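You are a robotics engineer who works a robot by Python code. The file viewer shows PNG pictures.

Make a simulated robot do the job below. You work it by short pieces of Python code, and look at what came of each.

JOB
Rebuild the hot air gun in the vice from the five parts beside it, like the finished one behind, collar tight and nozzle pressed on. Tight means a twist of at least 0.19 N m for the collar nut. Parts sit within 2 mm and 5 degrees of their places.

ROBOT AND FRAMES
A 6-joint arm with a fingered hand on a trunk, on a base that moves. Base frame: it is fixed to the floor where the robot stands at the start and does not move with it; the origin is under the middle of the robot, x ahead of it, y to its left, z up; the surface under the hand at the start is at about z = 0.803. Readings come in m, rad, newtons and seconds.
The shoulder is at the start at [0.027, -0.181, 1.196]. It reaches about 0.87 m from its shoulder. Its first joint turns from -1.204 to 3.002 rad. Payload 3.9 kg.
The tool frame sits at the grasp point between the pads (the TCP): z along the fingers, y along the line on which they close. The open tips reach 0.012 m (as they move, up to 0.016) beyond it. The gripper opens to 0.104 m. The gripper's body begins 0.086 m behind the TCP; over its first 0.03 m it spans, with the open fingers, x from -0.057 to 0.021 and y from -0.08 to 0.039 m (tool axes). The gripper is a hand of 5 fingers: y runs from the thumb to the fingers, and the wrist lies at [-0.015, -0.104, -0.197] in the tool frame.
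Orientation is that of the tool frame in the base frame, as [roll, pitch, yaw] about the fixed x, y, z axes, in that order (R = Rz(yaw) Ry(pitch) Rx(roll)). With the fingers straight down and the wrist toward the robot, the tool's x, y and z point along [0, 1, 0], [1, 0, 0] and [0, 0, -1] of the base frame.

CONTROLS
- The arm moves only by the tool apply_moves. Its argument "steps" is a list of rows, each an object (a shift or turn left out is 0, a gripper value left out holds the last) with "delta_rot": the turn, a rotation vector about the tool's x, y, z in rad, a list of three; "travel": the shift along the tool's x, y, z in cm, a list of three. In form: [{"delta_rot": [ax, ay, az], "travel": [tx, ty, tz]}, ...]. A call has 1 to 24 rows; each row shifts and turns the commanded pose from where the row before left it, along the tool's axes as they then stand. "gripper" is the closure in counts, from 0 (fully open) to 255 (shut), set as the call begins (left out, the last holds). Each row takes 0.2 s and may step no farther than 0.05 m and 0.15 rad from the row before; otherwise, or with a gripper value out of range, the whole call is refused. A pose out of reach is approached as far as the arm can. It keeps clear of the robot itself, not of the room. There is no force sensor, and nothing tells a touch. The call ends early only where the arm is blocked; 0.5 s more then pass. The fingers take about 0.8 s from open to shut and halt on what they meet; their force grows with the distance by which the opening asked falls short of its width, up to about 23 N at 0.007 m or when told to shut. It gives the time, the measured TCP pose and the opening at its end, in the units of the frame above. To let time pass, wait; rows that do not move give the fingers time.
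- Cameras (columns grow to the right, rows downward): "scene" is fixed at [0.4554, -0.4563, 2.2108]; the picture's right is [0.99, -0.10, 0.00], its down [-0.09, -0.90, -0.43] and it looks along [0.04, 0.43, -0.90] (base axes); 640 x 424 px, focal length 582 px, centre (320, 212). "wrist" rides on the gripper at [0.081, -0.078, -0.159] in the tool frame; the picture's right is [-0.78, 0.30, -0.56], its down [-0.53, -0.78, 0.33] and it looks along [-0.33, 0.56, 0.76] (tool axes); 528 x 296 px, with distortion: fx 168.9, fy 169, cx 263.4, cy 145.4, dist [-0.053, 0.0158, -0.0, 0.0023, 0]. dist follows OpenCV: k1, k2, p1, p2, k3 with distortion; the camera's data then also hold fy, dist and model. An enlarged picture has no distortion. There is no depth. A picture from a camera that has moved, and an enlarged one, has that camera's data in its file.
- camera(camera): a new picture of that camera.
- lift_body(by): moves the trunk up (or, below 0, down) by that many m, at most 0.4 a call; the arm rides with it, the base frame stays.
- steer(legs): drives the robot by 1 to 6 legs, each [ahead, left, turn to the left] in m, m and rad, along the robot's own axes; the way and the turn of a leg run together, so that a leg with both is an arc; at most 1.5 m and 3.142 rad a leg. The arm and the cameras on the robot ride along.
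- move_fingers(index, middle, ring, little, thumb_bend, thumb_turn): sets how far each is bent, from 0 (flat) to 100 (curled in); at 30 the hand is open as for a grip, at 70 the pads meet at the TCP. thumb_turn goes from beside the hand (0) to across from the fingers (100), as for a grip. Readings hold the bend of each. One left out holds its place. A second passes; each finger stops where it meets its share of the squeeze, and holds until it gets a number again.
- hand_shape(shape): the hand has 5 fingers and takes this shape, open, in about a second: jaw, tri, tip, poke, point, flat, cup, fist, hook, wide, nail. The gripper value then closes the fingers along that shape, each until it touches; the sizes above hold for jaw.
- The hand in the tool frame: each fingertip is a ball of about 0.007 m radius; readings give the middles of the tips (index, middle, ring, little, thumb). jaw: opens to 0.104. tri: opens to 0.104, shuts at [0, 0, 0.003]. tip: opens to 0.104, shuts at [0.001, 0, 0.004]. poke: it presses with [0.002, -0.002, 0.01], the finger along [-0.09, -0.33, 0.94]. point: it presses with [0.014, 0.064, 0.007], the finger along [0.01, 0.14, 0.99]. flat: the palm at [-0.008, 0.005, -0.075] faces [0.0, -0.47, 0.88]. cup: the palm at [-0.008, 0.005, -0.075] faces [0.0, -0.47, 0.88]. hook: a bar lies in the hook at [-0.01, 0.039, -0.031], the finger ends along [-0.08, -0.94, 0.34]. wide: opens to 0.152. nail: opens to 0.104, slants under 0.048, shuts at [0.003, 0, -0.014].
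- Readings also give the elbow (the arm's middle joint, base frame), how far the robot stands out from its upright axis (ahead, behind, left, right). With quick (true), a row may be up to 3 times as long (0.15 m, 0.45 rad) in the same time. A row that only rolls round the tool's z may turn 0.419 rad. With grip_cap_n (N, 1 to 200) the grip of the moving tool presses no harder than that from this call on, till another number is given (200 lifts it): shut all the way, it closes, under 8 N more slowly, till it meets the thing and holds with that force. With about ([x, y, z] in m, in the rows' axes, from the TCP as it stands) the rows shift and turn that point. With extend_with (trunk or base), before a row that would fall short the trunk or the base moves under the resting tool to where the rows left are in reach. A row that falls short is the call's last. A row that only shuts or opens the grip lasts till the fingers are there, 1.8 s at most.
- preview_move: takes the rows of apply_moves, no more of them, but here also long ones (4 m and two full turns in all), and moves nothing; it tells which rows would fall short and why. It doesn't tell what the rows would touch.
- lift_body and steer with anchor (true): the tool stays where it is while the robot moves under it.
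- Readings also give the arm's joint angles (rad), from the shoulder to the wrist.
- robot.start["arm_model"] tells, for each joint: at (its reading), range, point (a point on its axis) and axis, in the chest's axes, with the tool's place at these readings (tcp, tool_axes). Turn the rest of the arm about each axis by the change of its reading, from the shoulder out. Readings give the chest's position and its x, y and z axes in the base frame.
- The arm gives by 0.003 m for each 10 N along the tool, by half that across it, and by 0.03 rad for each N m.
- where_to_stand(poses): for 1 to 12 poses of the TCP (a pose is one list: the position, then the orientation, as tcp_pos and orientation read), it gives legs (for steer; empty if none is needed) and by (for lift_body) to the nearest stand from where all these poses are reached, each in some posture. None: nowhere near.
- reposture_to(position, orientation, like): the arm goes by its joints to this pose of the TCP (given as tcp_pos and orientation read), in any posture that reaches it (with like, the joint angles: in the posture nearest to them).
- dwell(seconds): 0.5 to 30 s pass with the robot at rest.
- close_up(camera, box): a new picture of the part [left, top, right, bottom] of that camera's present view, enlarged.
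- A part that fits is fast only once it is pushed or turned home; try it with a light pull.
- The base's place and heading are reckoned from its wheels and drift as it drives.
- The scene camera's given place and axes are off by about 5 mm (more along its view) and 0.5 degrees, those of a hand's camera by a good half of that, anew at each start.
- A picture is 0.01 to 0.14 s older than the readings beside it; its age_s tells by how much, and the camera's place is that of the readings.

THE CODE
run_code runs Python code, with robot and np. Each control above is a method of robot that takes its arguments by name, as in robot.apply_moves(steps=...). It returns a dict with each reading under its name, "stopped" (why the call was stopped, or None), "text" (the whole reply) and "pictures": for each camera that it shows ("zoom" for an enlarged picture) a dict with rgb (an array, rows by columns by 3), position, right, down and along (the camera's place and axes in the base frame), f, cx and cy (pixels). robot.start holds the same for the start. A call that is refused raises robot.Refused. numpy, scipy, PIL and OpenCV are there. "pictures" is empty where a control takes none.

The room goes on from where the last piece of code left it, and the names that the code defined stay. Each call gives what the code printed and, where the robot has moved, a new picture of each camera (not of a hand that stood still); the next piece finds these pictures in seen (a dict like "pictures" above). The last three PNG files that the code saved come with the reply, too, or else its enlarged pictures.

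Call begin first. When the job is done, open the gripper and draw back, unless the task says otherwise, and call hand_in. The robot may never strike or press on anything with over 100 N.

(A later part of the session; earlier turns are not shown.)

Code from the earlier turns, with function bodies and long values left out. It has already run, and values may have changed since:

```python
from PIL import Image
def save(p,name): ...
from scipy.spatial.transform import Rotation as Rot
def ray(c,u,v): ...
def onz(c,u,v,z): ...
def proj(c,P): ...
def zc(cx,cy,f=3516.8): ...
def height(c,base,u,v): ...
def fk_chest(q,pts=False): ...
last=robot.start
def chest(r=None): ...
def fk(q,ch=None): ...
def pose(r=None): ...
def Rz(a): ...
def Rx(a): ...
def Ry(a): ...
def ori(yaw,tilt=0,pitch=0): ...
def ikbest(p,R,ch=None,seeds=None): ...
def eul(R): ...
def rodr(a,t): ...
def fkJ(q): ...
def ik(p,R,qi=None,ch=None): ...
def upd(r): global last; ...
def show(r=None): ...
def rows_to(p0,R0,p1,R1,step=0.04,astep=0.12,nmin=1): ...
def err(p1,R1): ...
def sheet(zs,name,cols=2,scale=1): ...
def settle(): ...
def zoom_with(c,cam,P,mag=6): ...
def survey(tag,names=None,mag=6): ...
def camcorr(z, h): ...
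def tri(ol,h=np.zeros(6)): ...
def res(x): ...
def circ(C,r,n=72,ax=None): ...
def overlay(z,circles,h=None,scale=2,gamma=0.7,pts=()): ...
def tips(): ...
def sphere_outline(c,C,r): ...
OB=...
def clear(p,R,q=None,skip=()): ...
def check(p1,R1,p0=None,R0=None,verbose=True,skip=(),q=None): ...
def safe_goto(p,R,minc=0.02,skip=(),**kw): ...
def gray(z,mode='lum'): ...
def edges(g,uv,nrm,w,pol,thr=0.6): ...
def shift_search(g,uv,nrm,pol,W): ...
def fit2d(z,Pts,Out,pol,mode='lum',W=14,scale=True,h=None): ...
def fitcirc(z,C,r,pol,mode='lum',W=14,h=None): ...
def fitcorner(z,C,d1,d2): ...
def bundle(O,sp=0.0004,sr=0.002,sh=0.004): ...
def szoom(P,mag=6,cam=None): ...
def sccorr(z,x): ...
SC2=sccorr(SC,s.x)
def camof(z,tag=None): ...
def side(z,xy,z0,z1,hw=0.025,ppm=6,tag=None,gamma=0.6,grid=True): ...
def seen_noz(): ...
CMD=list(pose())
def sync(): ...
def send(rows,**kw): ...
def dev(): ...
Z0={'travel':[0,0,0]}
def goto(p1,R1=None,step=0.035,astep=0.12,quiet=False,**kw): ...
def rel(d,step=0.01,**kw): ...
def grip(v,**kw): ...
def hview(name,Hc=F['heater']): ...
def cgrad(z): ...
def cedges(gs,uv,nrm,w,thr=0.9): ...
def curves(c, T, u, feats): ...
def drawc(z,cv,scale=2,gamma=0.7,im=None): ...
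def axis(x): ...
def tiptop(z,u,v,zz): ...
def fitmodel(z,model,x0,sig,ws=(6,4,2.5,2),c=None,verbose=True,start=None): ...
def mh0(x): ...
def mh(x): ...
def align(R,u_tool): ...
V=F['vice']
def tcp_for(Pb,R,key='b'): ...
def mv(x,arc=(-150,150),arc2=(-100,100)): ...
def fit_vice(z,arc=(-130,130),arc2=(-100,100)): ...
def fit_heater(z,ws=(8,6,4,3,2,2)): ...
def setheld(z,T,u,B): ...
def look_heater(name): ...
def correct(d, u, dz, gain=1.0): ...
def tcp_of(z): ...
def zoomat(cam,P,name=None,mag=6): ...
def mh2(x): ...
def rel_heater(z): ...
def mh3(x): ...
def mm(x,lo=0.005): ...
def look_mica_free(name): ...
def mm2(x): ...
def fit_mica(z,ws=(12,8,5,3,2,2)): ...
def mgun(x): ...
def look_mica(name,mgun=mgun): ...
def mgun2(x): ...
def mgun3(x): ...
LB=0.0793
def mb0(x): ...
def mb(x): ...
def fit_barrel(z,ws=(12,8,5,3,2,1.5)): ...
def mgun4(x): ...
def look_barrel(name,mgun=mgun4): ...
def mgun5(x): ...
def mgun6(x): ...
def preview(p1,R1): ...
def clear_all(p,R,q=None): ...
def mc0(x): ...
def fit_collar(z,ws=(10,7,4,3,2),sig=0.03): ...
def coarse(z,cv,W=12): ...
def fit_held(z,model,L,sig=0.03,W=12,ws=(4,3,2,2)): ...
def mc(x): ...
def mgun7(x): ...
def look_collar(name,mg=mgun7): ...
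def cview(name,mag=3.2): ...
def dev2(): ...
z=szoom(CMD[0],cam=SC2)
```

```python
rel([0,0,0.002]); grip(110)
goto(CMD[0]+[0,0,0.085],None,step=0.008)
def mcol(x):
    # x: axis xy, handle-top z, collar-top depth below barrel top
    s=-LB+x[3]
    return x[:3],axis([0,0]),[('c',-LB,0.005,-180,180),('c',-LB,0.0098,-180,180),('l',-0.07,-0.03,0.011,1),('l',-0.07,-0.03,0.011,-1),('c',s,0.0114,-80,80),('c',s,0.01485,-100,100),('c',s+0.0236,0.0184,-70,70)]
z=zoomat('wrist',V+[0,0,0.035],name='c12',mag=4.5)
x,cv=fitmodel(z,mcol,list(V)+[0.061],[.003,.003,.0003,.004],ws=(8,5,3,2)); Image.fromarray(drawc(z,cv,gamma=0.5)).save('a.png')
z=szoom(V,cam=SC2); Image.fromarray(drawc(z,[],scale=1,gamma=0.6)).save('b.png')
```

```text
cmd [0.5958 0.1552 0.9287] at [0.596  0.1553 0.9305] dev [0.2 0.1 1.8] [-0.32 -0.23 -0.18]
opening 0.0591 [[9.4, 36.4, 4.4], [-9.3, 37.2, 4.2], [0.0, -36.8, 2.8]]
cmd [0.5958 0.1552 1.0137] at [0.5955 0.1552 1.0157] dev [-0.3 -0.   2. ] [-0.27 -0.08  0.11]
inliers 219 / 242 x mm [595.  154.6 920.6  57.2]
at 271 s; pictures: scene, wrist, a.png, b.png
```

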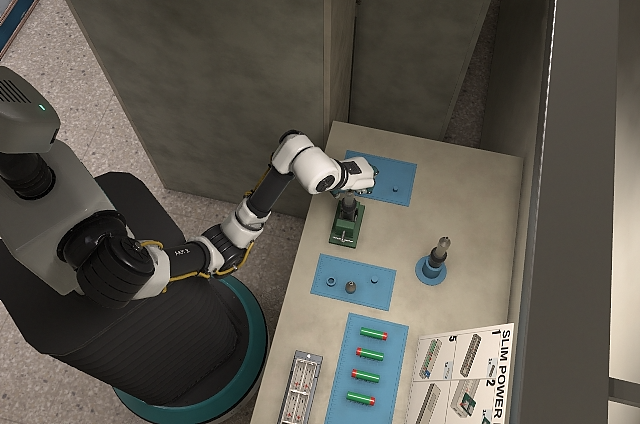

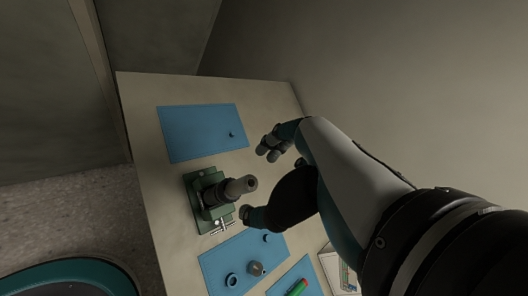

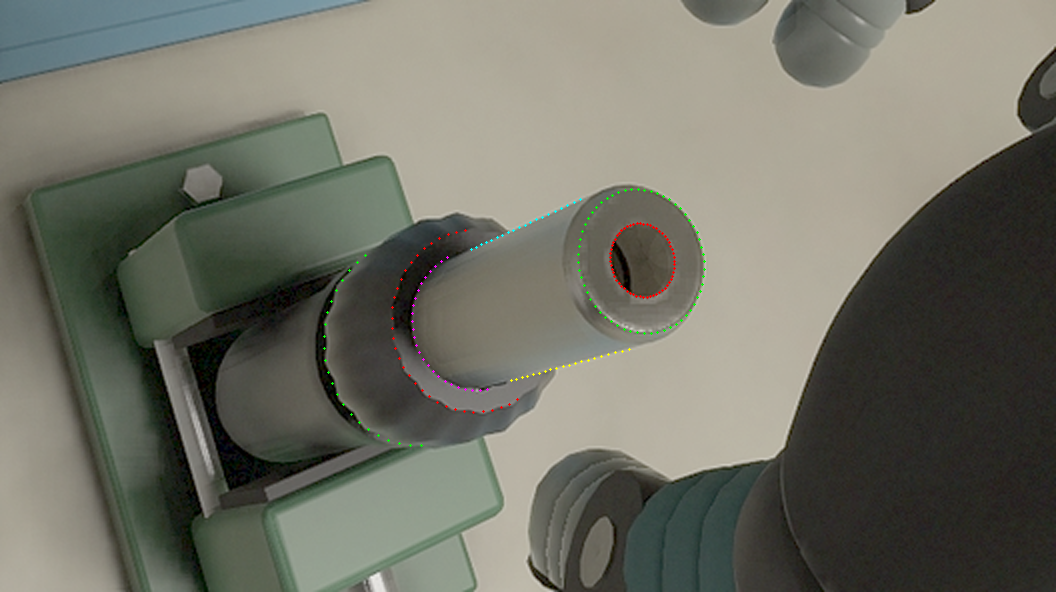

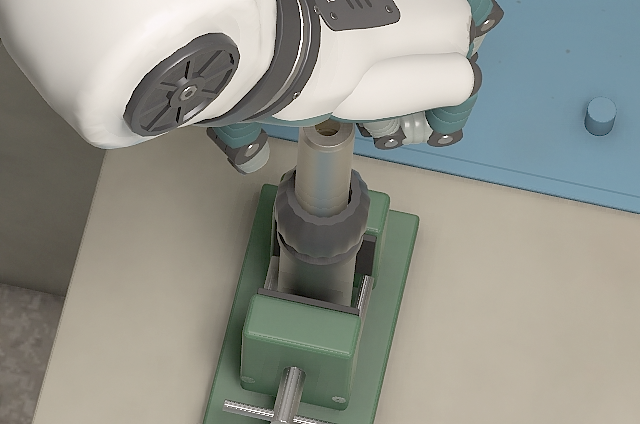

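```python
OB['coll']=([V[0],V[1]],0.019,0.945)
rel([0,0,0.02],step=0.02)
safe_goto([0.63,0.05,1.03],ori(40),minc=0.015)
pn,Rn=np.array([0.655,0.045,0.985]),ori(60,-30,-32)
if safe_goto(pn,Rn):
    z=zoomat('wrist',V+[0,0,0.03],name='c13',mag=3.3); z1=zoomat('wrist',V+[0,0,0.0],name='c13b',mag=6)
    sheet([side(z,V[:2],0.88,1.015),side(z1,V[:2],0.88,0.96,ppm=10,gamma=0.45)],'a.png'); Image.fromarray(drawc(z1,[],gamma=0.45)).save('b.png')
```

```text
cmd [0.5958 0.1552 1.0337] at [0.5953 0.1545 1.0357] dev [-0.5 -0.7  2. ] [-0.27 -0.08  0.11]
ik [ 0.42  0.51  0.    2.02  0.58 -1.71  0.13] err 0.0 clear 0.042 gun dq 0.08
cmd [0.63 0.05 1.03] at [0.6282 0.0484 1.032 ] dev [-1.8 -1.6  2. ] [ 0.13 -0.16 -0.17]
ik [-0.11  0.77  0.    2.05  0.7  -0.53 -0.47] err 0.0 clear 0.061 gun dq 0.11
cmd [0.655 0.045 0.985] at [0.6543 0.0436 0.9873] dev [-0.7 -1.4  2.3] [0.05 0.28 0.  ]
at 276 s; pictures: scene, wrist, a.png, b.png
```

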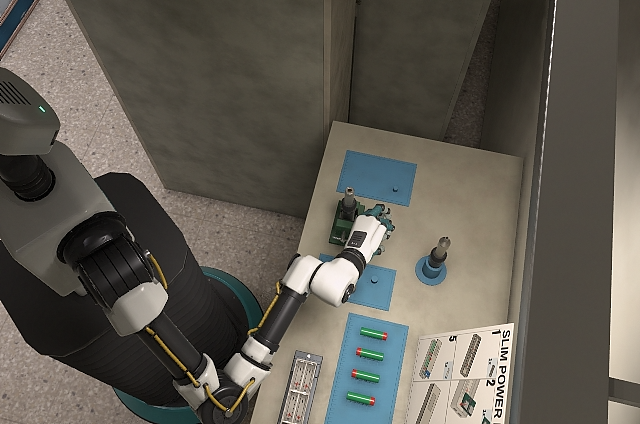

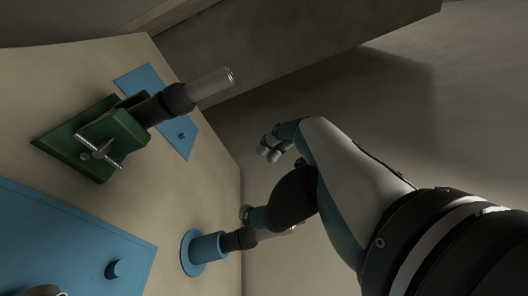

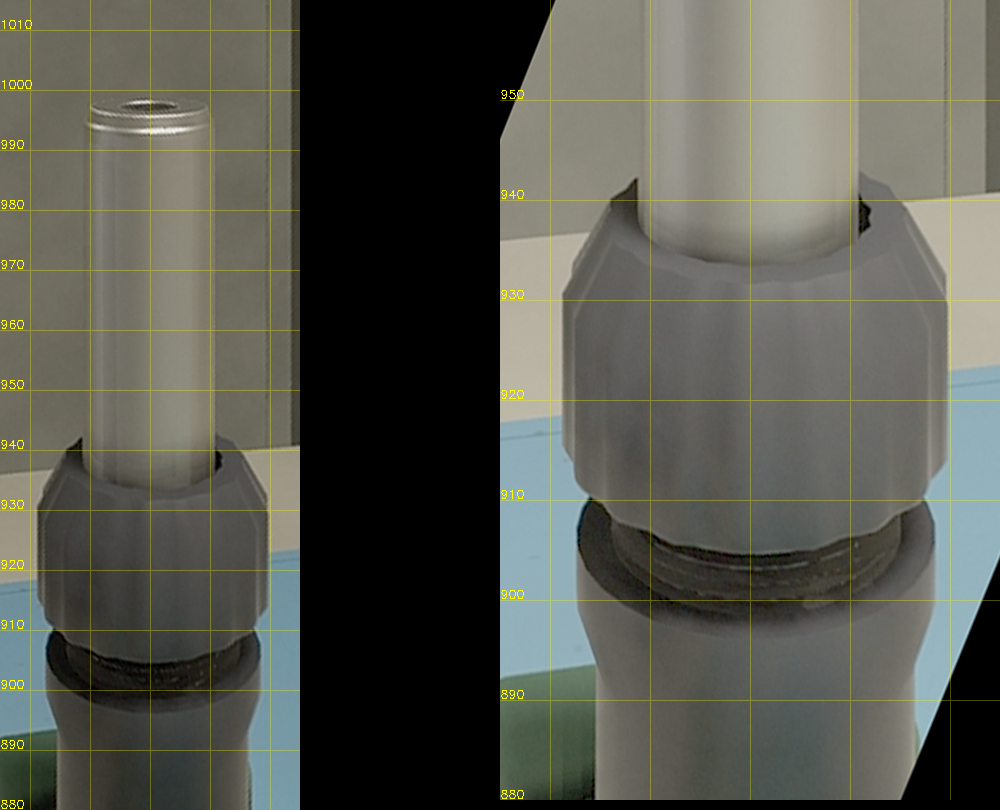

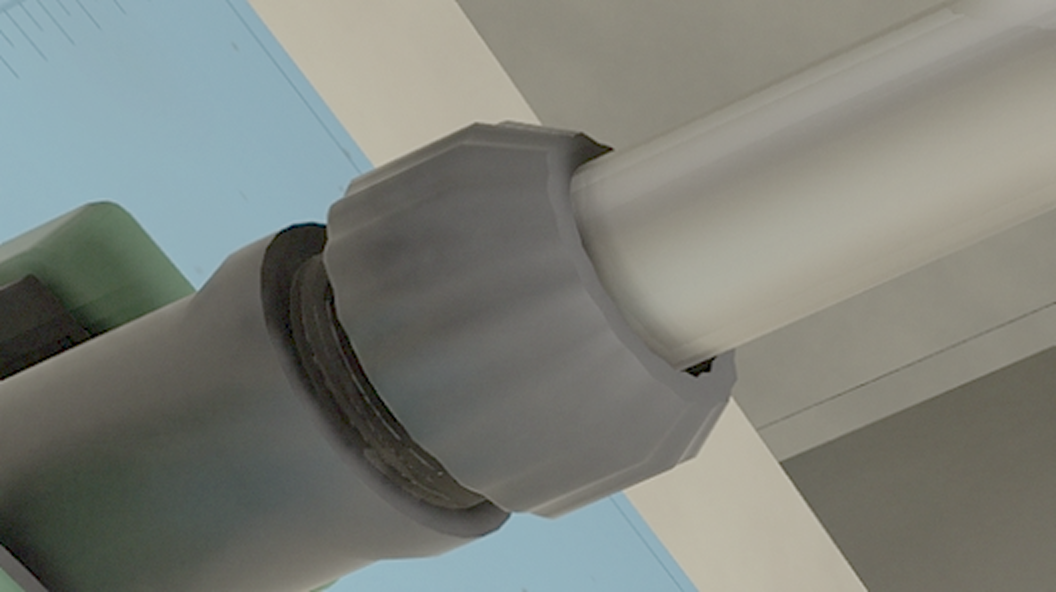

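```python
GC=np.array([-0.001,-0.001,0.0035]); TILT=28
def cpose(yaw,zc,tilt=None):
    R=ori(yaw,TILT if tilt is None else tilt); return np.r_[V[:2],zc]-R@GC,R
q=np.array([0.5,0.1,0,1.9,0.3,-1.5,0.2])
for yaw in range(100,-60,-10):
    p,R=cpose(yaw,0.922); q,e=ik(p,R,q); ca=clear_all(p,R,q); cp,cR=chest()
    print(yaw,q.round(2),round(e,4),'model',ca['model'],'viceb',ca['viceb'],'elbow',(cp+cR@fkJ(q)[3][2]).round(2))
safe_goto([0.63,0.05,1.03],ori(40),minc=0.015)
p,R=cpose(60,1.035); safe_goto(p,R,minc=0.01)
p1,R1=cpose(90,0.922); rows=rows_to(CMD[0],CMD[1],p1,R1,step=1,astep=3)
for yaw in range(80,-50,-10):
    p2,R2=cpose(yaw,0.922); rows+=rows_to(p1,R1,p2,R2,step=1,astep=3); p1,R1=p2,R2
print(robot.preview_move(steps=rows)['text'])
```

```text
100 [ 0.9   0.24  0.    0.89  0.96 -1.95 -0.91] 0.0001 model (0.043, 'h7') viceb (0.036, 'h2') elbow [ 0.41 -0.01  1.1 ]
90 [ 0.78  0.28  0.    1.1   1.04 -1.87 -0.7 ] 0.0001 model (0.045, 'h7') viceb (0.036, 'h2') elbow [ 0.4  -0.04  1.07]
80 [ 0.68  0.32  0.    1.27  1.07 -1.77 -0.51] 0.0001 model (0.053, 'h7') viceb (0.036, 'h2') elbow [ 0.38 -0.06  1.05]
70 [ 0.58  0.34  0.    1.42  1.06 -1.67 -0.33] 0.0001 model (0.069, 'h7') viceb (0.036, 'h2') elbow [ 0.37 -0.08  1.03]
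60 [ 0.49  0.36  0.    1.56  1.02 -1.56 -0.16] 0.0 model (0.089, 'h7') viceb (0.036, 'h2') elbow [ 0.35 -0.1   1.02]
50 [ 0.41  0.36  0.    1.67  0.92 -1.47  0.02] 0.0001 model (0.11, 'h5') viceb (0.036, 'h2') elbow [ 0.33 -0.11  1.  ]
40 [ 0.34  0.34  0.    1.77  0.79 -1.41  0.19] 0.0001 model (0.112, 'h5') viceb (0.036, 'h2') elbow [ 0.31 -0.12  0.99]
30 [ 0.28  0.29  0.    1.84  0.62 -1.37  0.35] 0.0001 model (0.116, 'h5') viceb (0.036, 'h2') elbow [ 0.29 -0.11  0.98]
20 [ 0.24  0.22  0.    1.9   0.43 -1.35  0.5 ] 0.0001 model (0.122, 'h5') viceb (0.036, 'h2') elbow [ 0.27 -0.1   0.97]
10 [ 0.22  0.13  0.    1.92  0.23 -1.34  0.63] 0.0001 model (0.12, 'h3') viceb (0.036, 'h2') elbow [ 0.25 -0.08  0.96]
0 [ 0.21  0.03  0.    1.93  0.02 -1.33  0.75] 0.0 model (0.118, 'h3') viceb (0.036, 'h2') elbow [ 0.23 -0.05  0.96]
-10 [ 0.2  -0.07  0.    1.91 -0.2  -1.32  0.87] 0.0 model (0.119, 'h3') viceb (0.036, 'h2') elbow [ 0.21 -0.02  0.96]
-20 [ 0.21 -0.16  0.    1.87 -0.4  -1.31  1.01] 0.0 model (0.122, 'h3') viceb (0.036, 'h2') elbow [0.2  0.   0.96]
-30 [ 0.22 -0.23  0.    1.82 -0.59 -1.3   1.17] 0.0001 model (0.128, 'h3') viceb (0.036, 'h2') elbow [0.19 0.02 0.97]
-40 [ 0.25 -0.28  0.    1.75 -0.76 -1.32  1.34] 0.0001 model (0.136, 'h3') viceb (0.036, 'h2') elbow [0.18 0.04 0.98]
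-50 [ 0.28 -0.32  0.    1.66 -0.91 -1.38  1.53] 0.0 model (0.144, 'h0') viceb (0.036, 'h2') elbow [0.18 0.05 0.98]
ik [ 0.43  0.5   0.    2.02  0.57 -1.72  0.12] err 0.0 clear 0.065 gun dq 0.11
cmd [0.63 0.05 1.03] at [0.6308 0.0495 1.0317] dev [ 0.8 -0.5  1.7] [-0.19 -0.04  0.  ]
ik [ 0.62  0.42  0.    1.72  1.1  -1.74  0.07] err 0.0 clear 0.035 gun dq 0.06
cmd [0.5969 0.1534 1.0386] at [0.5949 0.1526 1.0393] dev [-2.  -0.8  0.7] [ 0.23 -0.18  0.02]
would fall short: row 13, 14 (row 13: the arm would meet the robot's body; short by 0.0 m and 0.175 rad; another posture of the arm reaches the last pose; with extend_with the robot looks for a place from which the rows are in reach)
fingertips at the last pose, as now bent (base frame): [[0.631, 0.135, 0.929], [0.621, 0.123, 0.92], [0.56, 0.119, 0.965], [0.551, 0.111, 0.965], [0.569, 0.176, 0.925]]
at 280 s; pictures: scene, wrist
```

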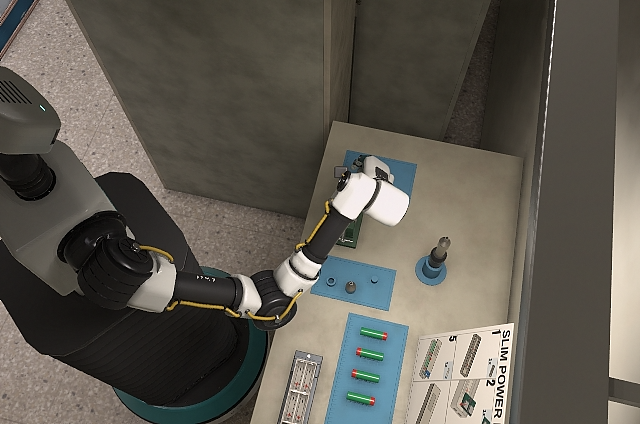

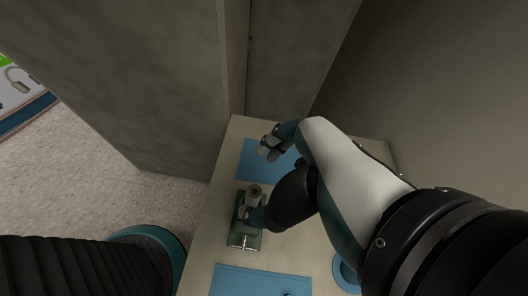

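```python
CMD[0]=CMD[0]+np.array([-0.6,-0.6,1.4])/1000
def mcol2(x):
    return x[:3],axis([0,0]),[('c',0,0.0114,-70,70),('c',0,0.01485,-90,90),('c',0.0075,0.0189,-70,70)]
def gview(name,zt=0.9395,mag=3.0):
    z=zoomat('wrist',np.r_[V[:2],0.955],name=name,mag=mag); c=camof(z)
    cv=curves(c,np.r_[V[:2],zt],np.array([0,0,1.]),[('c',0,0.01485,-110,110),('c',0.0075,0.0189,-110,110),('c',zt-0.999,0.0098,-180,180)])
    Image.fromarray(drawc(z,cv,gamma=0.55)).save(name+'.png'); return z
for i,zc_ in enumerate([0.985,0.95,0.9245]):
    goto(*cpose(60,zc_),step=0.006); z=gview(f'g{i}')
    if dev()[0][2]>3: break
```

```text
cmd [0.5969 0.1534 0.9886] at [0.5971 0.1543 0.9903] dev [0.2 0.9 1.7] [ 0.23 -0.18  0.02]
cmd [0.5969 0.1534 0.9536] at [0.598  0.1537 0.9546] dev [1.1 0.3 1. ] [ 0.23 -0.18  0.02]
cmd [0.5969 0.1534 0.9281] at [0.5981 0.1548 0.9285] dev [1.2 1.4 0.4] [ 0.23 -0.18  0.02]
at 286 s; pictures: scene, wrist, g0.png, g1.png, g2.png
```

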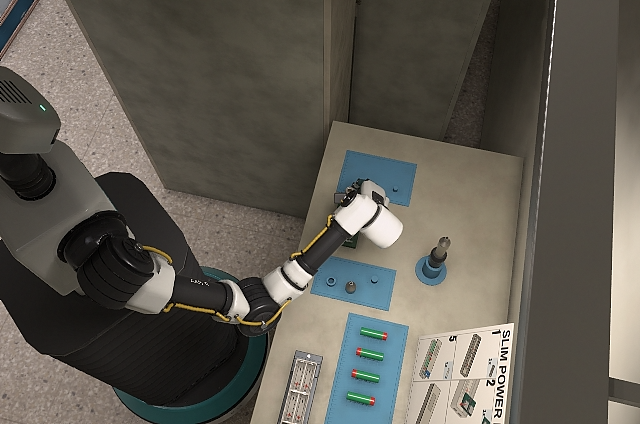

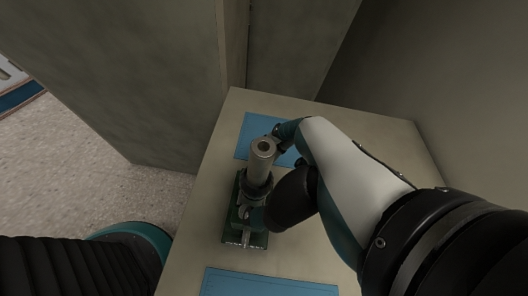

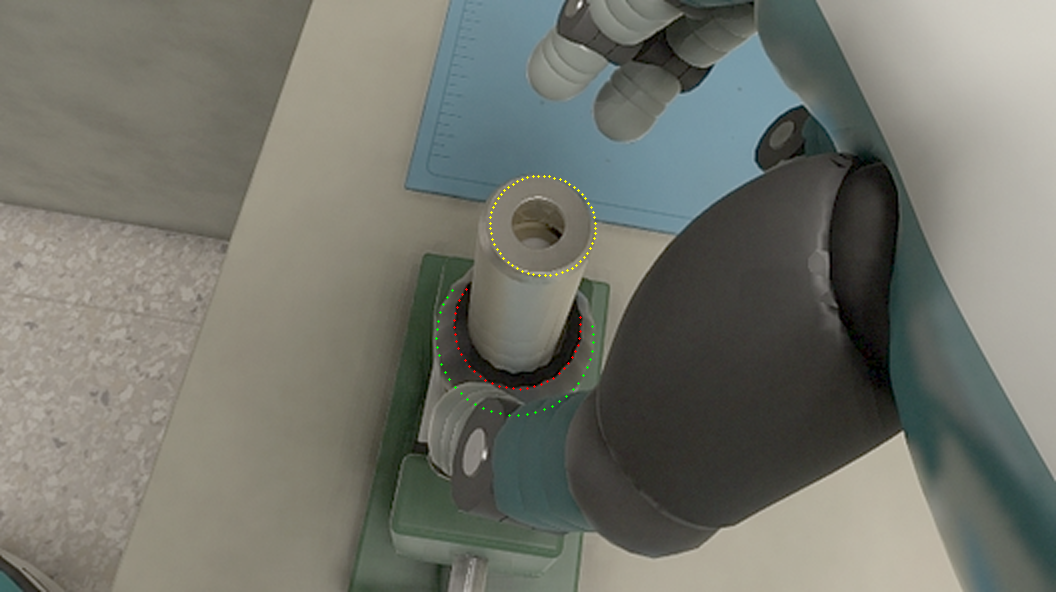

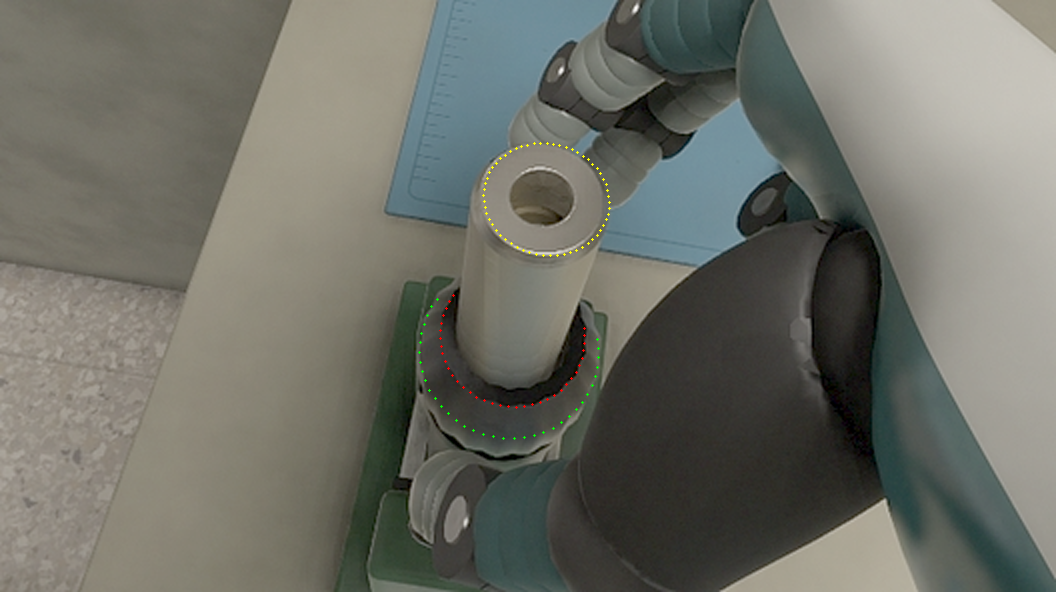

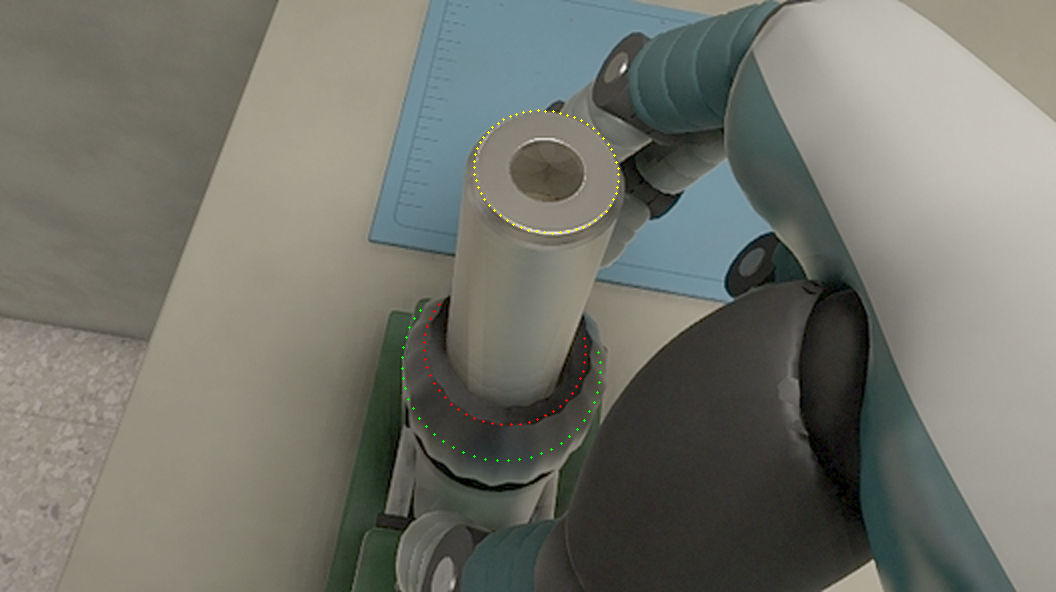

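```python
CMD[0]=CMD[0]+np.array([0.6,0.6,0.6])/1000
YAW=[60]
def turn_to(yaw,z0,z1=None,dstep=6.5,**kw):
    z1=z0 if z1 is None else z1
    n=max(1,int(np.ceil(abs(yaw-YAW[0])/dstep))); rows=[]; p,R=CMD[0].copy(),CMD[1].copy()
    for k in range(1,n+1):
        p2,R2=cpose(YAW[0]+(yaw-YAW[0])*k/n,z0+(z1-z0)*k/n); rows+=rows_to(p,R,p2,R2,step=0.04,astep=0.145); p,R=p2,R2
    r=send(rows+[Z0],**kw); YAW[0]=yaw; return r
def stat(tag=''):
    e,a=dev(); print(tag,'yaw',YAW[0],'dev',e,a,'open',last['opening'],(tips()[[0,1,4]]*1000).round(0).tolist())
ZC=0.9245
turn_to(85,ZC); stat('pre')
grip(255,grip_cap_n=12); upd(robot.dwell(seconds=0.5)); stat('closed')
z0=zoomat('wrist',np.r_[V[:2],0.935],mag=5)
turn_to(85,ZC-0.0012); stat('pressed')
turn_to(50,ZC-0.0012,dstep=4); stat()
z1=zoomat('wrist',np.r_[V[:2],0.935],mag=5)
turn_to(15,ZC-0.0013,dstep=4); stat()
z2=zoomat('wrist',np.r_[V[:2],0.935],mag=5)
turn_to(-12,ZC-0.0014,dstep=4); stat()
z3=zoomat('wrist',np.r_[V[:2],0.935],mag=5)
sheet([drawc(z,[],scale=1,gamma=0.5) for z in (z0,z1,z2,z3)],'a.png')
z=szoom(V,cam=SC2); Image.fromarray(drawc(z,[],scale=1,gamma=0.6)).save('b.png')
```

```text
pre yaw 85 dev [-0.8 -0.9  0.5] [ 0.18 -0.06 -0.  ] open 0.0591 [[9.0, 36.0, 4.0], [-9.0, 37.0, 4.0], [0.0, -37.0, 3.0]]
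opening 0.0303 [[9.9, 22.0, 3.6], [-9.1, 21.6, 3.9], [-0.8, -23.3, 3.2]]
closed yaw 85 dev [ 0.6 -0.7 -1. ] [ 0.22 -0.17 -0.08] open 0.0312 [[10.0, 22.0, 4.0], [-9.0, 22.0, 2.0], [-1.0, -23.0, 3.0]]
pressed yaw 85 dev [ 0.7 -0.8 -0.1] [ 0.32 -0.18 -0.08] open 0.0313 [[10.0, 22.0, 4.0], [-9.0, 22.0, 2.0], [-1.0, -23.0, 3.0]]
 yaw 50 dev [-0.6 -0.7 -2. ] [ 0.19 -0.14  0.19] open 0.0318 [[10.0, 22.0, 4.0], [-9.0, 21.0, 3.0], [-1.0, -23.0, 3.0]]
 yaw 15 dev [ 0.  -0.7  0.6] [ 0.31 -0.21 -0.01] open 0.0304 [[10.0, 22.0, 4.0], [-9.0, 21.0, 5.0], [1.0, -24.0, 4.0]]
 yaw -12 dev [-1.1 -0.9 -0.4] [ 0.13 -0.32  0.12] open 0.0288 [[10.0, 22.0, 4.0], [-9.0, 21.0, 5.0], [0.0, -23.0, 4.0]]
at 298 s; pictures: scene, wrist, a.png, b.png
```

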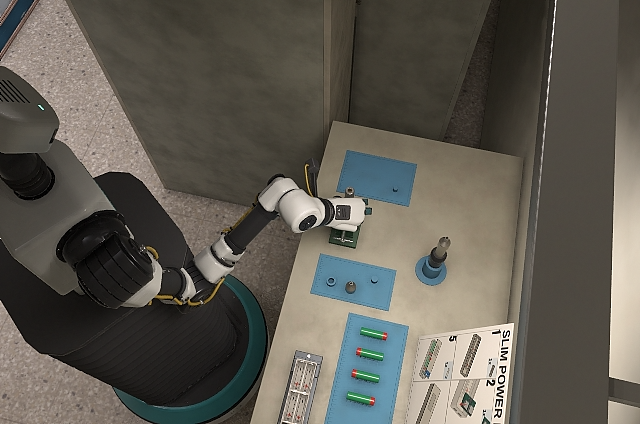

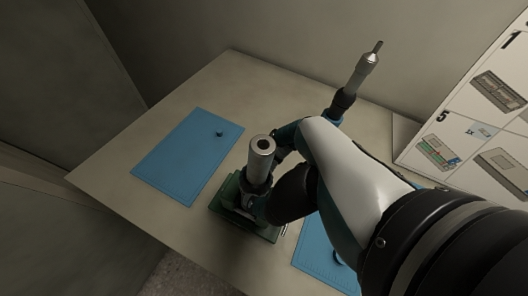

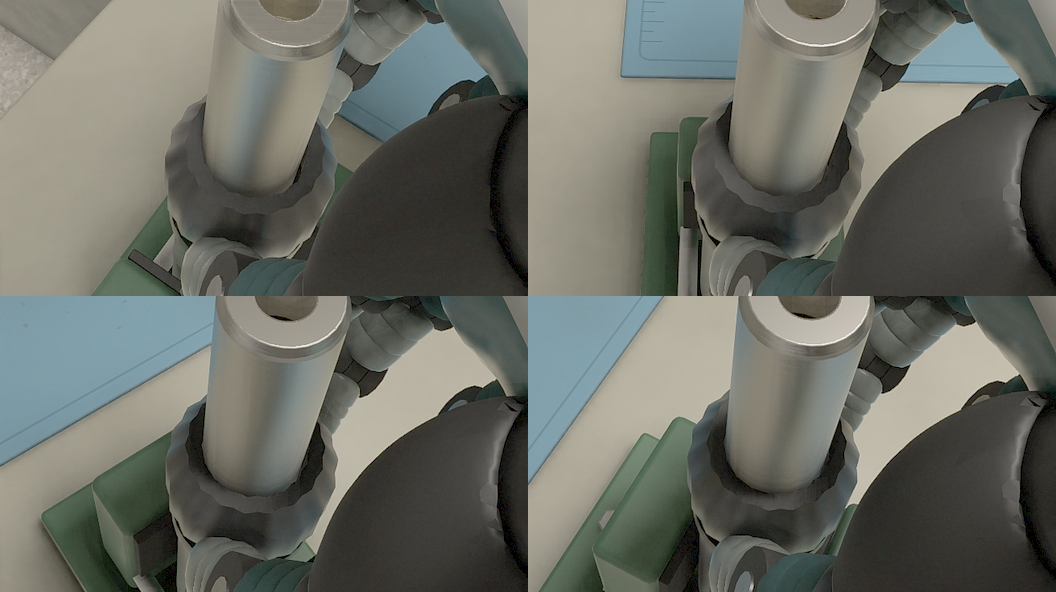

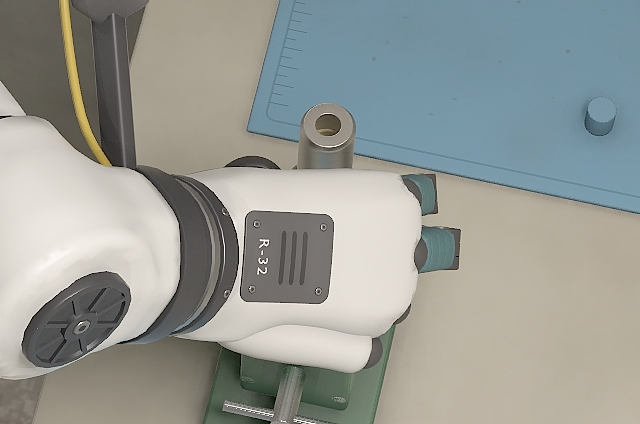

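```python
TOT=[97]; LOG=[]
def stroke(zc_,cap=12,press=0.0013,stops=(50,15,-12),lim=0.55,pics=None):
    if last['opening']<0.045:
        turn_to(YAW[0],zc_); upd(robot.apply_moves(steps=[Z0],gripper=115))
    turn_to(85,zc_,dstep=8)
    upd(robot.apply_moves(steps=[Z0],gripper=255,grip_cap_n=cap)); upd(robot.dwell(seconds=0.5))
    turn_to(85,zc_-press); out=[]
    if pics is not None: pics.append(zoomat('wrist',np.r_[V[:2],0.93],mag=6))
    for y in stops:
        y0=YAW[0]; turn_to(y,zc_-press-0.0004*(85-y)/97,dstep=4); e,a=dev(); TOT[0]+=y0-y; out.append((y,e.tolist(),float(a[2]),last['opening']))
        if pics is not None: pics.append(zoomat('wrist',np.r_[V[:2],0.93],mag=6))
        if a[2]>lim or last.get('stopped'): print(TOT[0],out,'RESISTS'); return False
    print(TOT[0],out); return True
def side_look(name):
    zc_=CMD[0][2]+(CMD[1]@GC)[2]
    if last['opening']<0.045:
        turn_to(YAW[0],zc_+0.001); upd(robot.apply_moves(steps=[Z0],gripper=110))
    turn_to(40,zc_+0.001,dstep=7)
    goto(*cpose(40,1.035),step=0.01,quiet=True)
    goto([0.63,0.05,1.03],ori(40),quiet=True); goto(pn,Rn,quiet=True); settle()
    z=zoomat('wrist',V+[0,0,0.03],name=name,mag=3.3); z1=zoomat('wrist',V+[0,0,-0.002],name=name+'b',mag=6)
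    sheet([side(z,V[:2],0.88,1.015),side(z1,V[:2],0.88,0.96,ppm=10,gamma=0.45)],name+'.png')
def back_to_collar(zc_):
    goto([0.63,0.05,1.03],ori(40),quiet=True); goto(*cpose(60,1.035),quiet=True); goto(*cpose(60,zc_),step=0.007); YAW[0]=60
for i in range(3):
    ZC-=0.0003
    if not stroke(ZC): break
side_look('s1')
```

```text
194 [(50, [-2.0, -1.0, -1.2], -0.09, 0.0295), (15, [-2.1, -1.9, -2.3], -0.12, 0.03), (-12, [-2.2, -1.1, -2.6], 0.2, 0.0301)]
291 [(50, [-1.0, -0.5, -3.6], 0.29, 0.0302), (15, [-1.9, -0.9, -3.6], -0.07, 0.0308), (-12, [-1.9, -0.4, -3.6], 0.42, 0.0308)]
388 [(50, [-2.7, -1.9, -4.8], 0.09, 0.033), (15, [-2.3, -1.2, -5.5], 0.14, 0.0333), (-12, [-1.9, -0.8, -5.5], 0.46, 0.032)]
at 354 s; pictures: scene, wrist, s1.png
```

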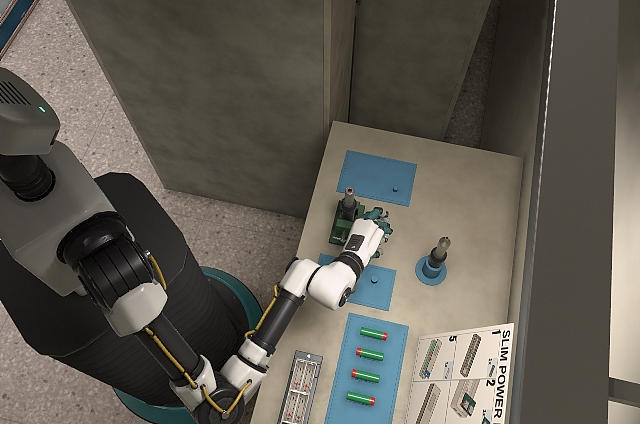

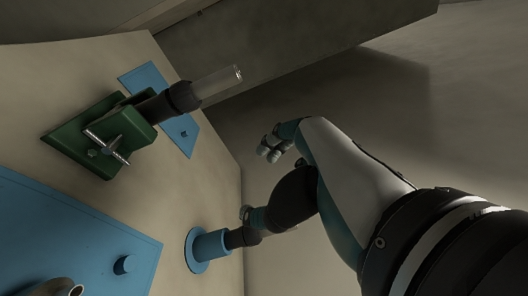

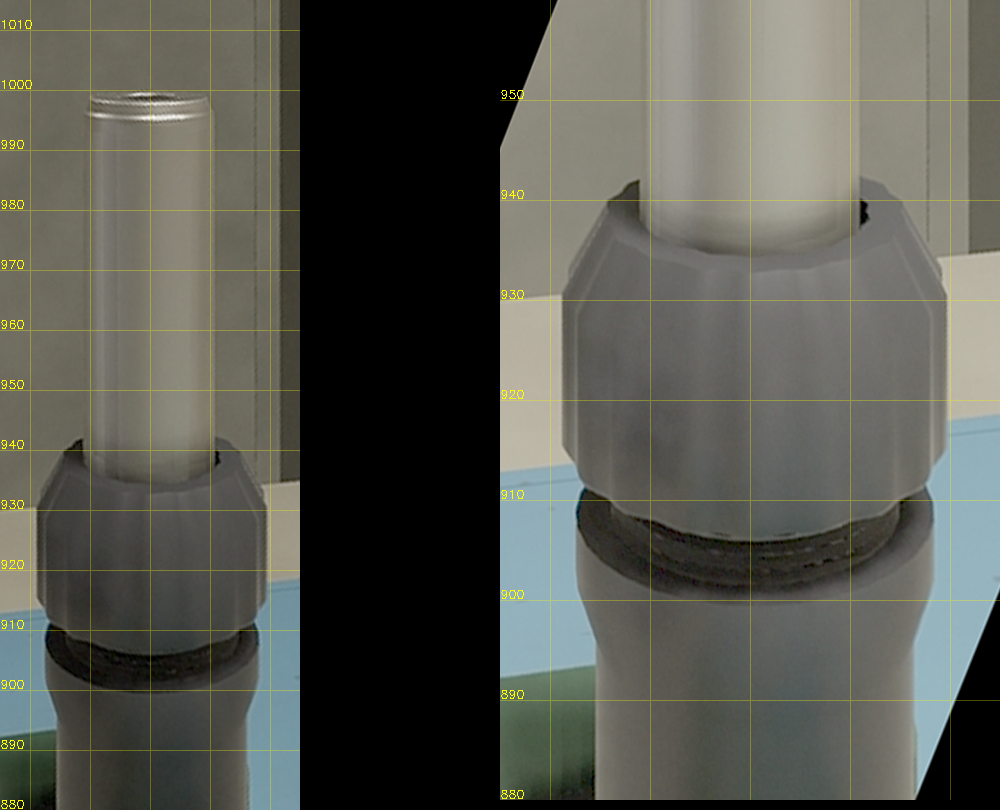

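```python
def resync(es,As=None,g=1.0):
    CMD[0]=CMD[0]+g*np.mean(es,0)/1000
    if As is not None: CMD[1]=Rot.from_rotvec(np.radians(np.mean(As,0))*0.7).as_matrix()@CMD[1]
e=dev2(); print(e,dev()); resync([e],[dev()[1]])
ZC=0.9232
back_to_collar(ZC); e=dev2(); print(e); resync([e],g=0.7)
def stroke(zc_,cap=12,press=0.0008,stops=(50,15,-12),lim=0.7,pics=None):
    es=[];As=[]
    if last['opening']<0.045:
        upd(robot.apply_moves(steps=[Z0],gripper=115))
        turn_to(35,zc_,dstep=8); es.append(dev2()); As.append(dev()[1])
    turn_to(75,zc_,dstep=8); es.append(dev2()); As.append(dev()[1]); resync(es,As)
    turn_to(85,zc_,dstep=5); e0=dev2(); a0=dev()[1][2]
    upd(robot.apply_moves(steps=[Z0],gripper=255,grip_cap_n=cap)); send([Z0]*2)
    turn_to(85,zc_-press); out=[]
    if pics is not None: pics.append(zoomat('wrist',np.r_[V[:2],0.93],mag=6))
    for y in stops:
        y0=YAW[0]; turn_to(y,zc_-press-0.0004*(85-y)/97,dstep=4); e,a=dev(); TOT[0]+=y0-y; out.append((y,e.tolist(),float(a[2]),last['opening']))
        if pics is not None: pics.append(zoomat('wrist',np.r_[V[:2],0.93],mag=6))
        if a[2]>lim or last.get('stopped'): print(TOT[0],out,'RESISTS'); return False
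    print(TOT[0],'sync',np.mean(es,0).round(1),'pre',e0.round(1),a0,out); return True
pics=[]
for i in range(4):
    ZC-=0.0004
    if not stroke(ZC,pics=pics if i==3 else None): break
if pics: sheet([drawc(z,[],scale=1,gamma=0.5) for z in pics],'a.png')
```

```text
[-2.9732 -3.6844 -6.4731] (array([-3.5, -4.4, -6.5]), array([ 0.45, -0.42, -0.28]))
cmd [0.5969 0.1534 0.9268] at [0.5972 0.1537 0.9265] dev [ 0.3  0.3 -0.3] [-0.02  0.03  0.13]
[0.5001 0.3474 0.521 ]
485 sync [-0.5 -0.8  0.1] pre [ 1.  -0.4 -0.7] -0.12 [(50, [-0.8, 1.0, -1.4], 0.07, 0.0311), (15, [-1.3, -0.3, -0.7], -0.02, 0.0311), (-12, [-1.1, -0.2, -0.7], 0.14, 0.0308)]
582 sync [ 0.4 -0.9 -3.2] pre [-0.4 -1.6  0.4] -0.06 [(50, [-1.1, -0.1, 1.2], -0.21, 0.0296), (15, [-0.9, 0.1, -0.4], 0.01, 0.0301), (-12, [-1.0, 0.2, -0.6], 0.17, 0.0296)]
679 sync [-1.1 -0.8 -1.2] pre [ 0.5 -0.2  0.3] 0.0 [(50, [0.7, -1.1, -0.3], 0.14, 0.0311), (15, [-0.2, -1.8, -0.8], 0.12, 0.0312), (-12, [-1.7, -1.2, -0.3], 0.11, 0.0305)]
776 sync [-0.3 -1.4 -1.7] pre [ 0.4 -0.3 -0.1] -0.2 [(50, [-0.4, 0.3, -0.2], -0.21, 0.03), (15, [-0.7, 0.2, -0.5], -0.21, 0.03), (-12, [-1.7, -1.3, -0.6], -0.07, 0.0303)]
at 421 s; pictures: scene, wrist, a.png
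```

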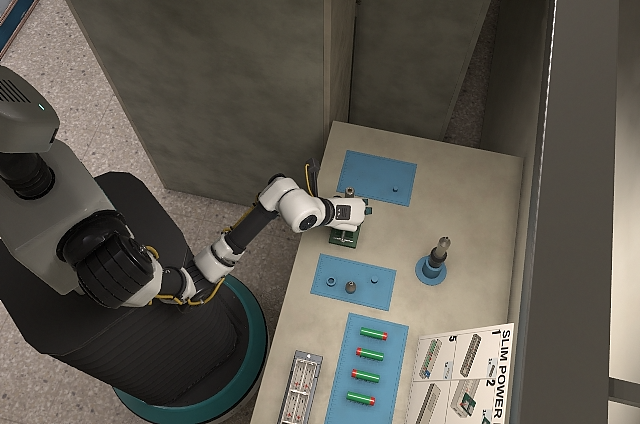

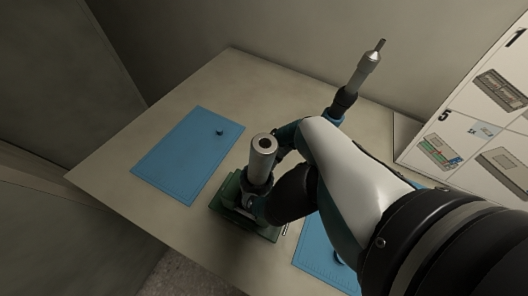

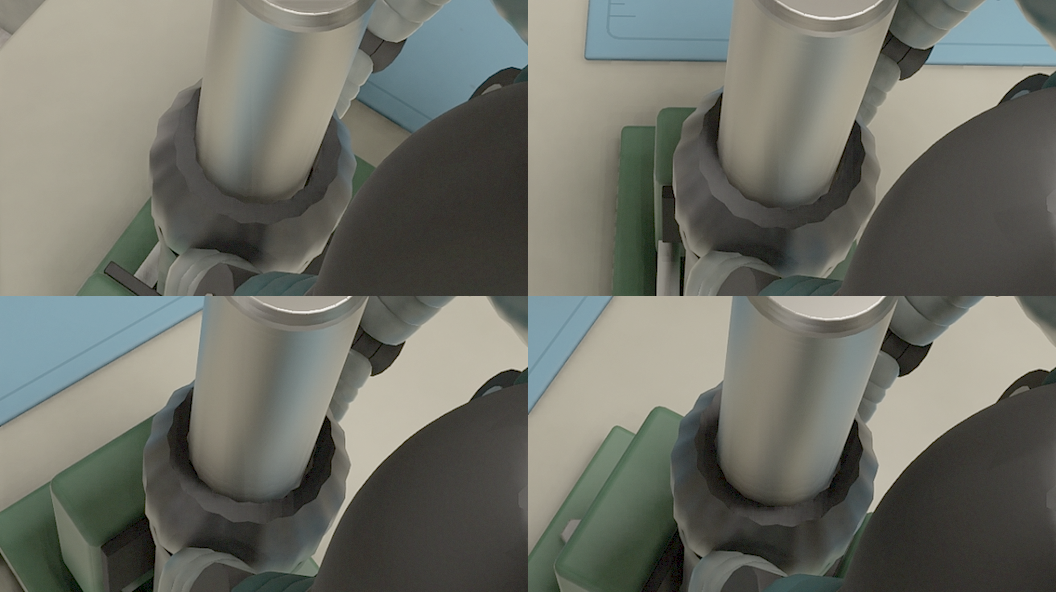

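```python
def flute(z,zt,N=18,verbose=False,draw=None):
    c=camof(z); mod=lambda x:(x[:3],axis([0,0]),[('c',0,0.0114,-75,75),('c',0,0.01485,-115,115)])
    x0=np.r_[V[:2],zt]; sh=coarse(z,curves(c,*mod(x0))+curves(c,x0,np.array([0,0,1.]),[('c',0.0075,0.0188,-115,-70),('c',0.0075,0.0188,70,110),('l',-0.035,-0.01,0.011,1),('l',-0.035,-0.01,0.011,-1)]),14); st=onz(c,*(proj(c,x0)[0]+sh),zt)
    x,cv=fitmodel(z,mod,x0,[.003,.003,.0001],ws=(4,3),start=st,verbose=False)
    v=c['position']-x; a0=np.arctan2(v[1],v[0]); th=a0+np.radians(np.linspace(-115,115,230)); D=np.c_[np.cos(th),np.sin(th),0*th]
    uv=proj(c,x+0.01485*D); n=proj(c,x+0.01585*D)-uv; k=np.linalg.norm(n,axis=1); n/=k[:,None]
    e,ok=cedges(cgrad(z),uv,n,3.5,thr=0.4); e=e/k; res_=[]
    for N_ in ([N] if N else range(14,25)):
        M_=np.c_[np.cos(N_*th),np.sin(N_*th),np.ones_like(th),np.cos(th),np.sin(th)][ok]; w=np.ones(ok.sum())
        for it in range(4):
            s=np.linalg.lstsq(M_*w[:,None],e[ok]*w,rcond=None)[0]; w=1/np.sqrt(1+((e[ok]-M_@s)/0.12)**2)
        res_.append((N_,round(float(np.hypot(s[0],s[1])),3),round(float(np.degrees(np.arctan2(s[1],s[0]))/N_%(360/N_)),1)))
    return res_ if not N else res_[0][1:]
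def hand_yaw(z):
    R=z['tcp'][1]; return np.degrees(np.arctan2(R[1,1],R[0,1]))
print(flute(pics[1],ZC+0.015,N=0))
for z in pics: a,ph_=flute(z,ZC+0.015); print(a,ph_,round(hand_yaw(z),1),round((ph_-hand_yaw(z))%20,1))
for i in range(4):
    ZC-=0.0004; pics=[]
    ok=stroke(ZC,pics=pics)
    print('   flute-in-hand',[(flute(z,ZC+0.015)[0],round((flute(z,ZC+0.015)[1]-hand_yaw(z))%20,1)) for z in pics])
    if not ok: break
side_look('s2')
```

```text
[(14, 0.049, 7.3), (15, 0.038, 1.5), (16, 0.018, 21.8), (17, 0.138, 1.9), (18, 0.223, 15.4), (19, 0.089, 9.4), (20, 0.064, 9.6), (21, 0.011, 7.8), (22, 0.019, 4.1), (23, 0.038, 7.8), (24, 0.014, 14.2)]
0.226 11.4 84.8 6.6
0.223 15.4 49.8 5.6
0.231 0.6 14.8 5.8
0.233 14.5 -12.0 6.5
873 sync [-0.5 -0.7 -0.5] pre [ 0.3  0.2 -0.5] -0.17 [(50, [-0.3, 0.9, 0.4], 0.12, 0.0284), (15, [-1.5, 0.3, -0.4], 0.13, 0.03), (-12, [-1.6, -1.2, -0.9], -0.17, 0.0299)]
   flute-in-hand [(0.229, np.float64(9.8)), (0.232, np.float64(10.5)), (0.234, np.float64(11.3)), (0.233, np.float64(11.0))]
970 sync [ 0.  -2.  -1.5] pre [ 0.1  0.  -0.3] -0.15 [(50, [-2.2, 1.0, -0.2], -0.12, 0.0299), (15, [-0.8, -0.2, -1.4], -0.19, 0.0306), (-12, [-0.3, 0.8, -1.1], -0.06, 0.0302)]
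   flute-in-hand [(0.238, np.float64(13.5)), (0.227, np.float64(16.4)), (0.23, np.float64(15.1)), (0.221, np.float64(14.7))]
1067 sync [-1.2 -0.1 -1.6] pre [ 0.4 -0.  -0.9] -0.32 [(50, [0.6, -1.2, -0.0], -0.18, 0.0305), (15, [-2.1, -0.8, -0.1], 0.04, 0.0299), (-12, [0.6, 0.1, -0.3], 0.14, 0.0314)]
   flute-in-hand [(0.227, np.float64(17.6)), (0.232, np.float64(16.9)), (0.231, np.float64(17.3)), (0.231, np.float64(18.5))]
1164 sync [ 0.2 -1.1 -1.6] pre [-0.3  0.2  0.8] -0.09 [(50, [-2.2, -0.2, 0.4], -0.0, 0.032), (15, [-2.3, 0.3, 0.2], -0.01, 0.0303), (-12, [-1.6, 1.0, 0.5], 0.11, 0.0317)]
   flute-in-hand [(0.225, np.float64(1.6)), (0.227, np.float64(1.4)), (0.226, np.float64(3.2)), (0.232, np.float64(4.4))]
at 495 s; pictures: scene, wrist, s2.png
```

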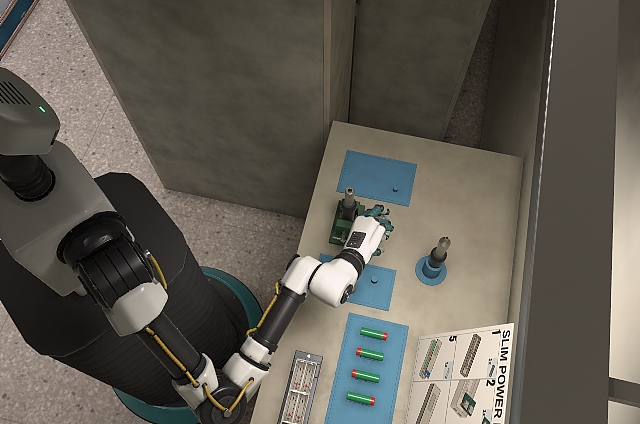

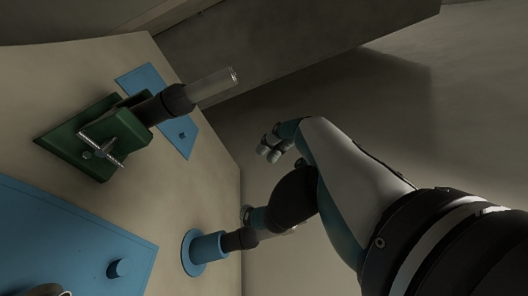

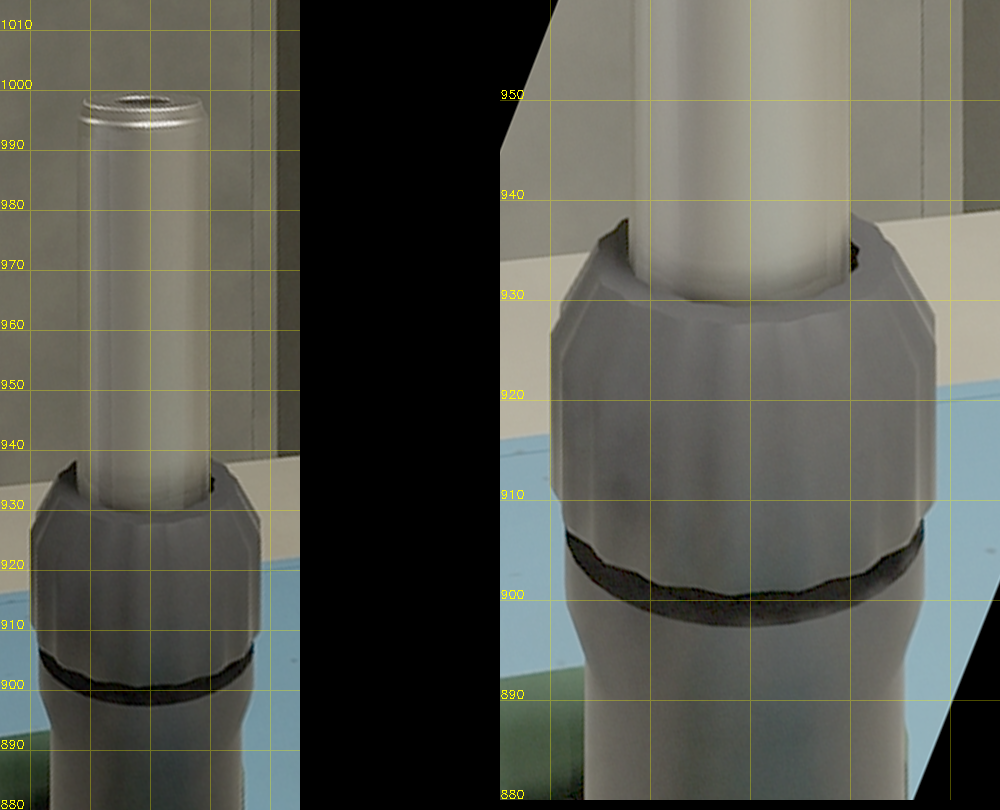

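```python
def wrap(a): return (a+10)%20-10
def stroke2(zc_,cap=12,press=0.0005,stops=(69,53,37,21,5,-12),lim=0.6,sliplim=5):
    es=[];As=[]
    if last['opening']<0.045:
        upd(robot.apply_moves(steps=[Z0],gripper=115))
        turn_to(35,zc_,dstep=8); es.append(dev2()); As.append(dev()[1])
    turn_to(75,zc_,dstep=8); es.append(dev2()); As.append(dev()[1]); resync(es,As)
    turn_to(85,zc_,dstep=5); a0=dev()[1][2]
    upd(robot.apply_moves(steps=[Z0],gripper=255,grip_cap_n=cap)); send([Z0]*2)
    turn_to(85,zc_-press); out=[]
    z=zoomat('wrist',np.r_[V[:2],0.93]); f0=flute(z,ZT[0])[1]-hand_yaw(z); slip=0
    for y in stops:
        y0=YAW[0]; turn_to(y,zc_-press-0.0003*(85-y)/97,dstep=4); e,a=dev(); TOT[0]+=y0-y
        z=zoomat('wrist',np.r_[V[:2],0.93]); am,ph_=flute(z,ZT[0]); f=ph_-hand_yaw(z); slip+=wrap(f-f0); f0=f
        out.append((y,float(a[2]),round(float(slip),1),ph_))
        if a[2]>lim or abs(slip)>sliplim or last.get('stopped'): print(TOT[0],out,e,'RESISTS'); return False
    print(TOT[0],'sync',np.mean(es,0).round(1),a0,out,e); return True
e=dev2(); print(e); resync([e],[dev()[1]])
ZC=0.9208; ZT=[0.9358]
back_to_collar(ZC)
for i in range(7):
    ZC-=0.0003; ZT[0]-=0.0003
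    if not stroke2(ZC): break
```

```text
[-1.6044  0.0588 -0.6126]
cmd [0.5969 0.1534 0.9244] at [0.5982 0.1524 0.9237] dev [ 1.3 -1.  -0.7] [-0.29  0.06 -0.08]
1261 sync [ 1.1 -2.8  0.8] -0.12 [(69, 0.04, 0.6, 17.4), (53, -0.29, 1.0, 1.4), (37, 0.04, 0.7, 5.5), (21, -0.2, 1.4, 10.0), (5, 0.07, 2.0, 14.7), (-12, -0.21, 1.8, 17.4)] [-0.3  1.9 -2. ]
1358 sync [-0.6  0.7 -2.4] -0.09 [(69, 0.07, 1.6, 3.0), (53, 0.14, 1.7, 7.1), (37, 0.13, 1.8, 11.2), (21, -0.11, 2.1, 15.3), (5, -0.1, 2.8, 0.0), (-12, 0.28, 3.8, 4.3)] [-0.2 -2.2 -0.7]
1455 [(69, -0.11, 1.0, 9.3), (53, 0.2, 1.5, 14.0), (37, -0.28, 2.9, 19.1), (21, -0.38, 1.7, 1.9), (5, 0.27, 1.7, 6.3), (-12, 0.11, 6.2, 13.7)] [-0.9 -0.3  0.5] RESISTS
at 550 s; pictures: scene, wrist, 964_zoom.png, 967_zoom.png, 970_zoom.png
```

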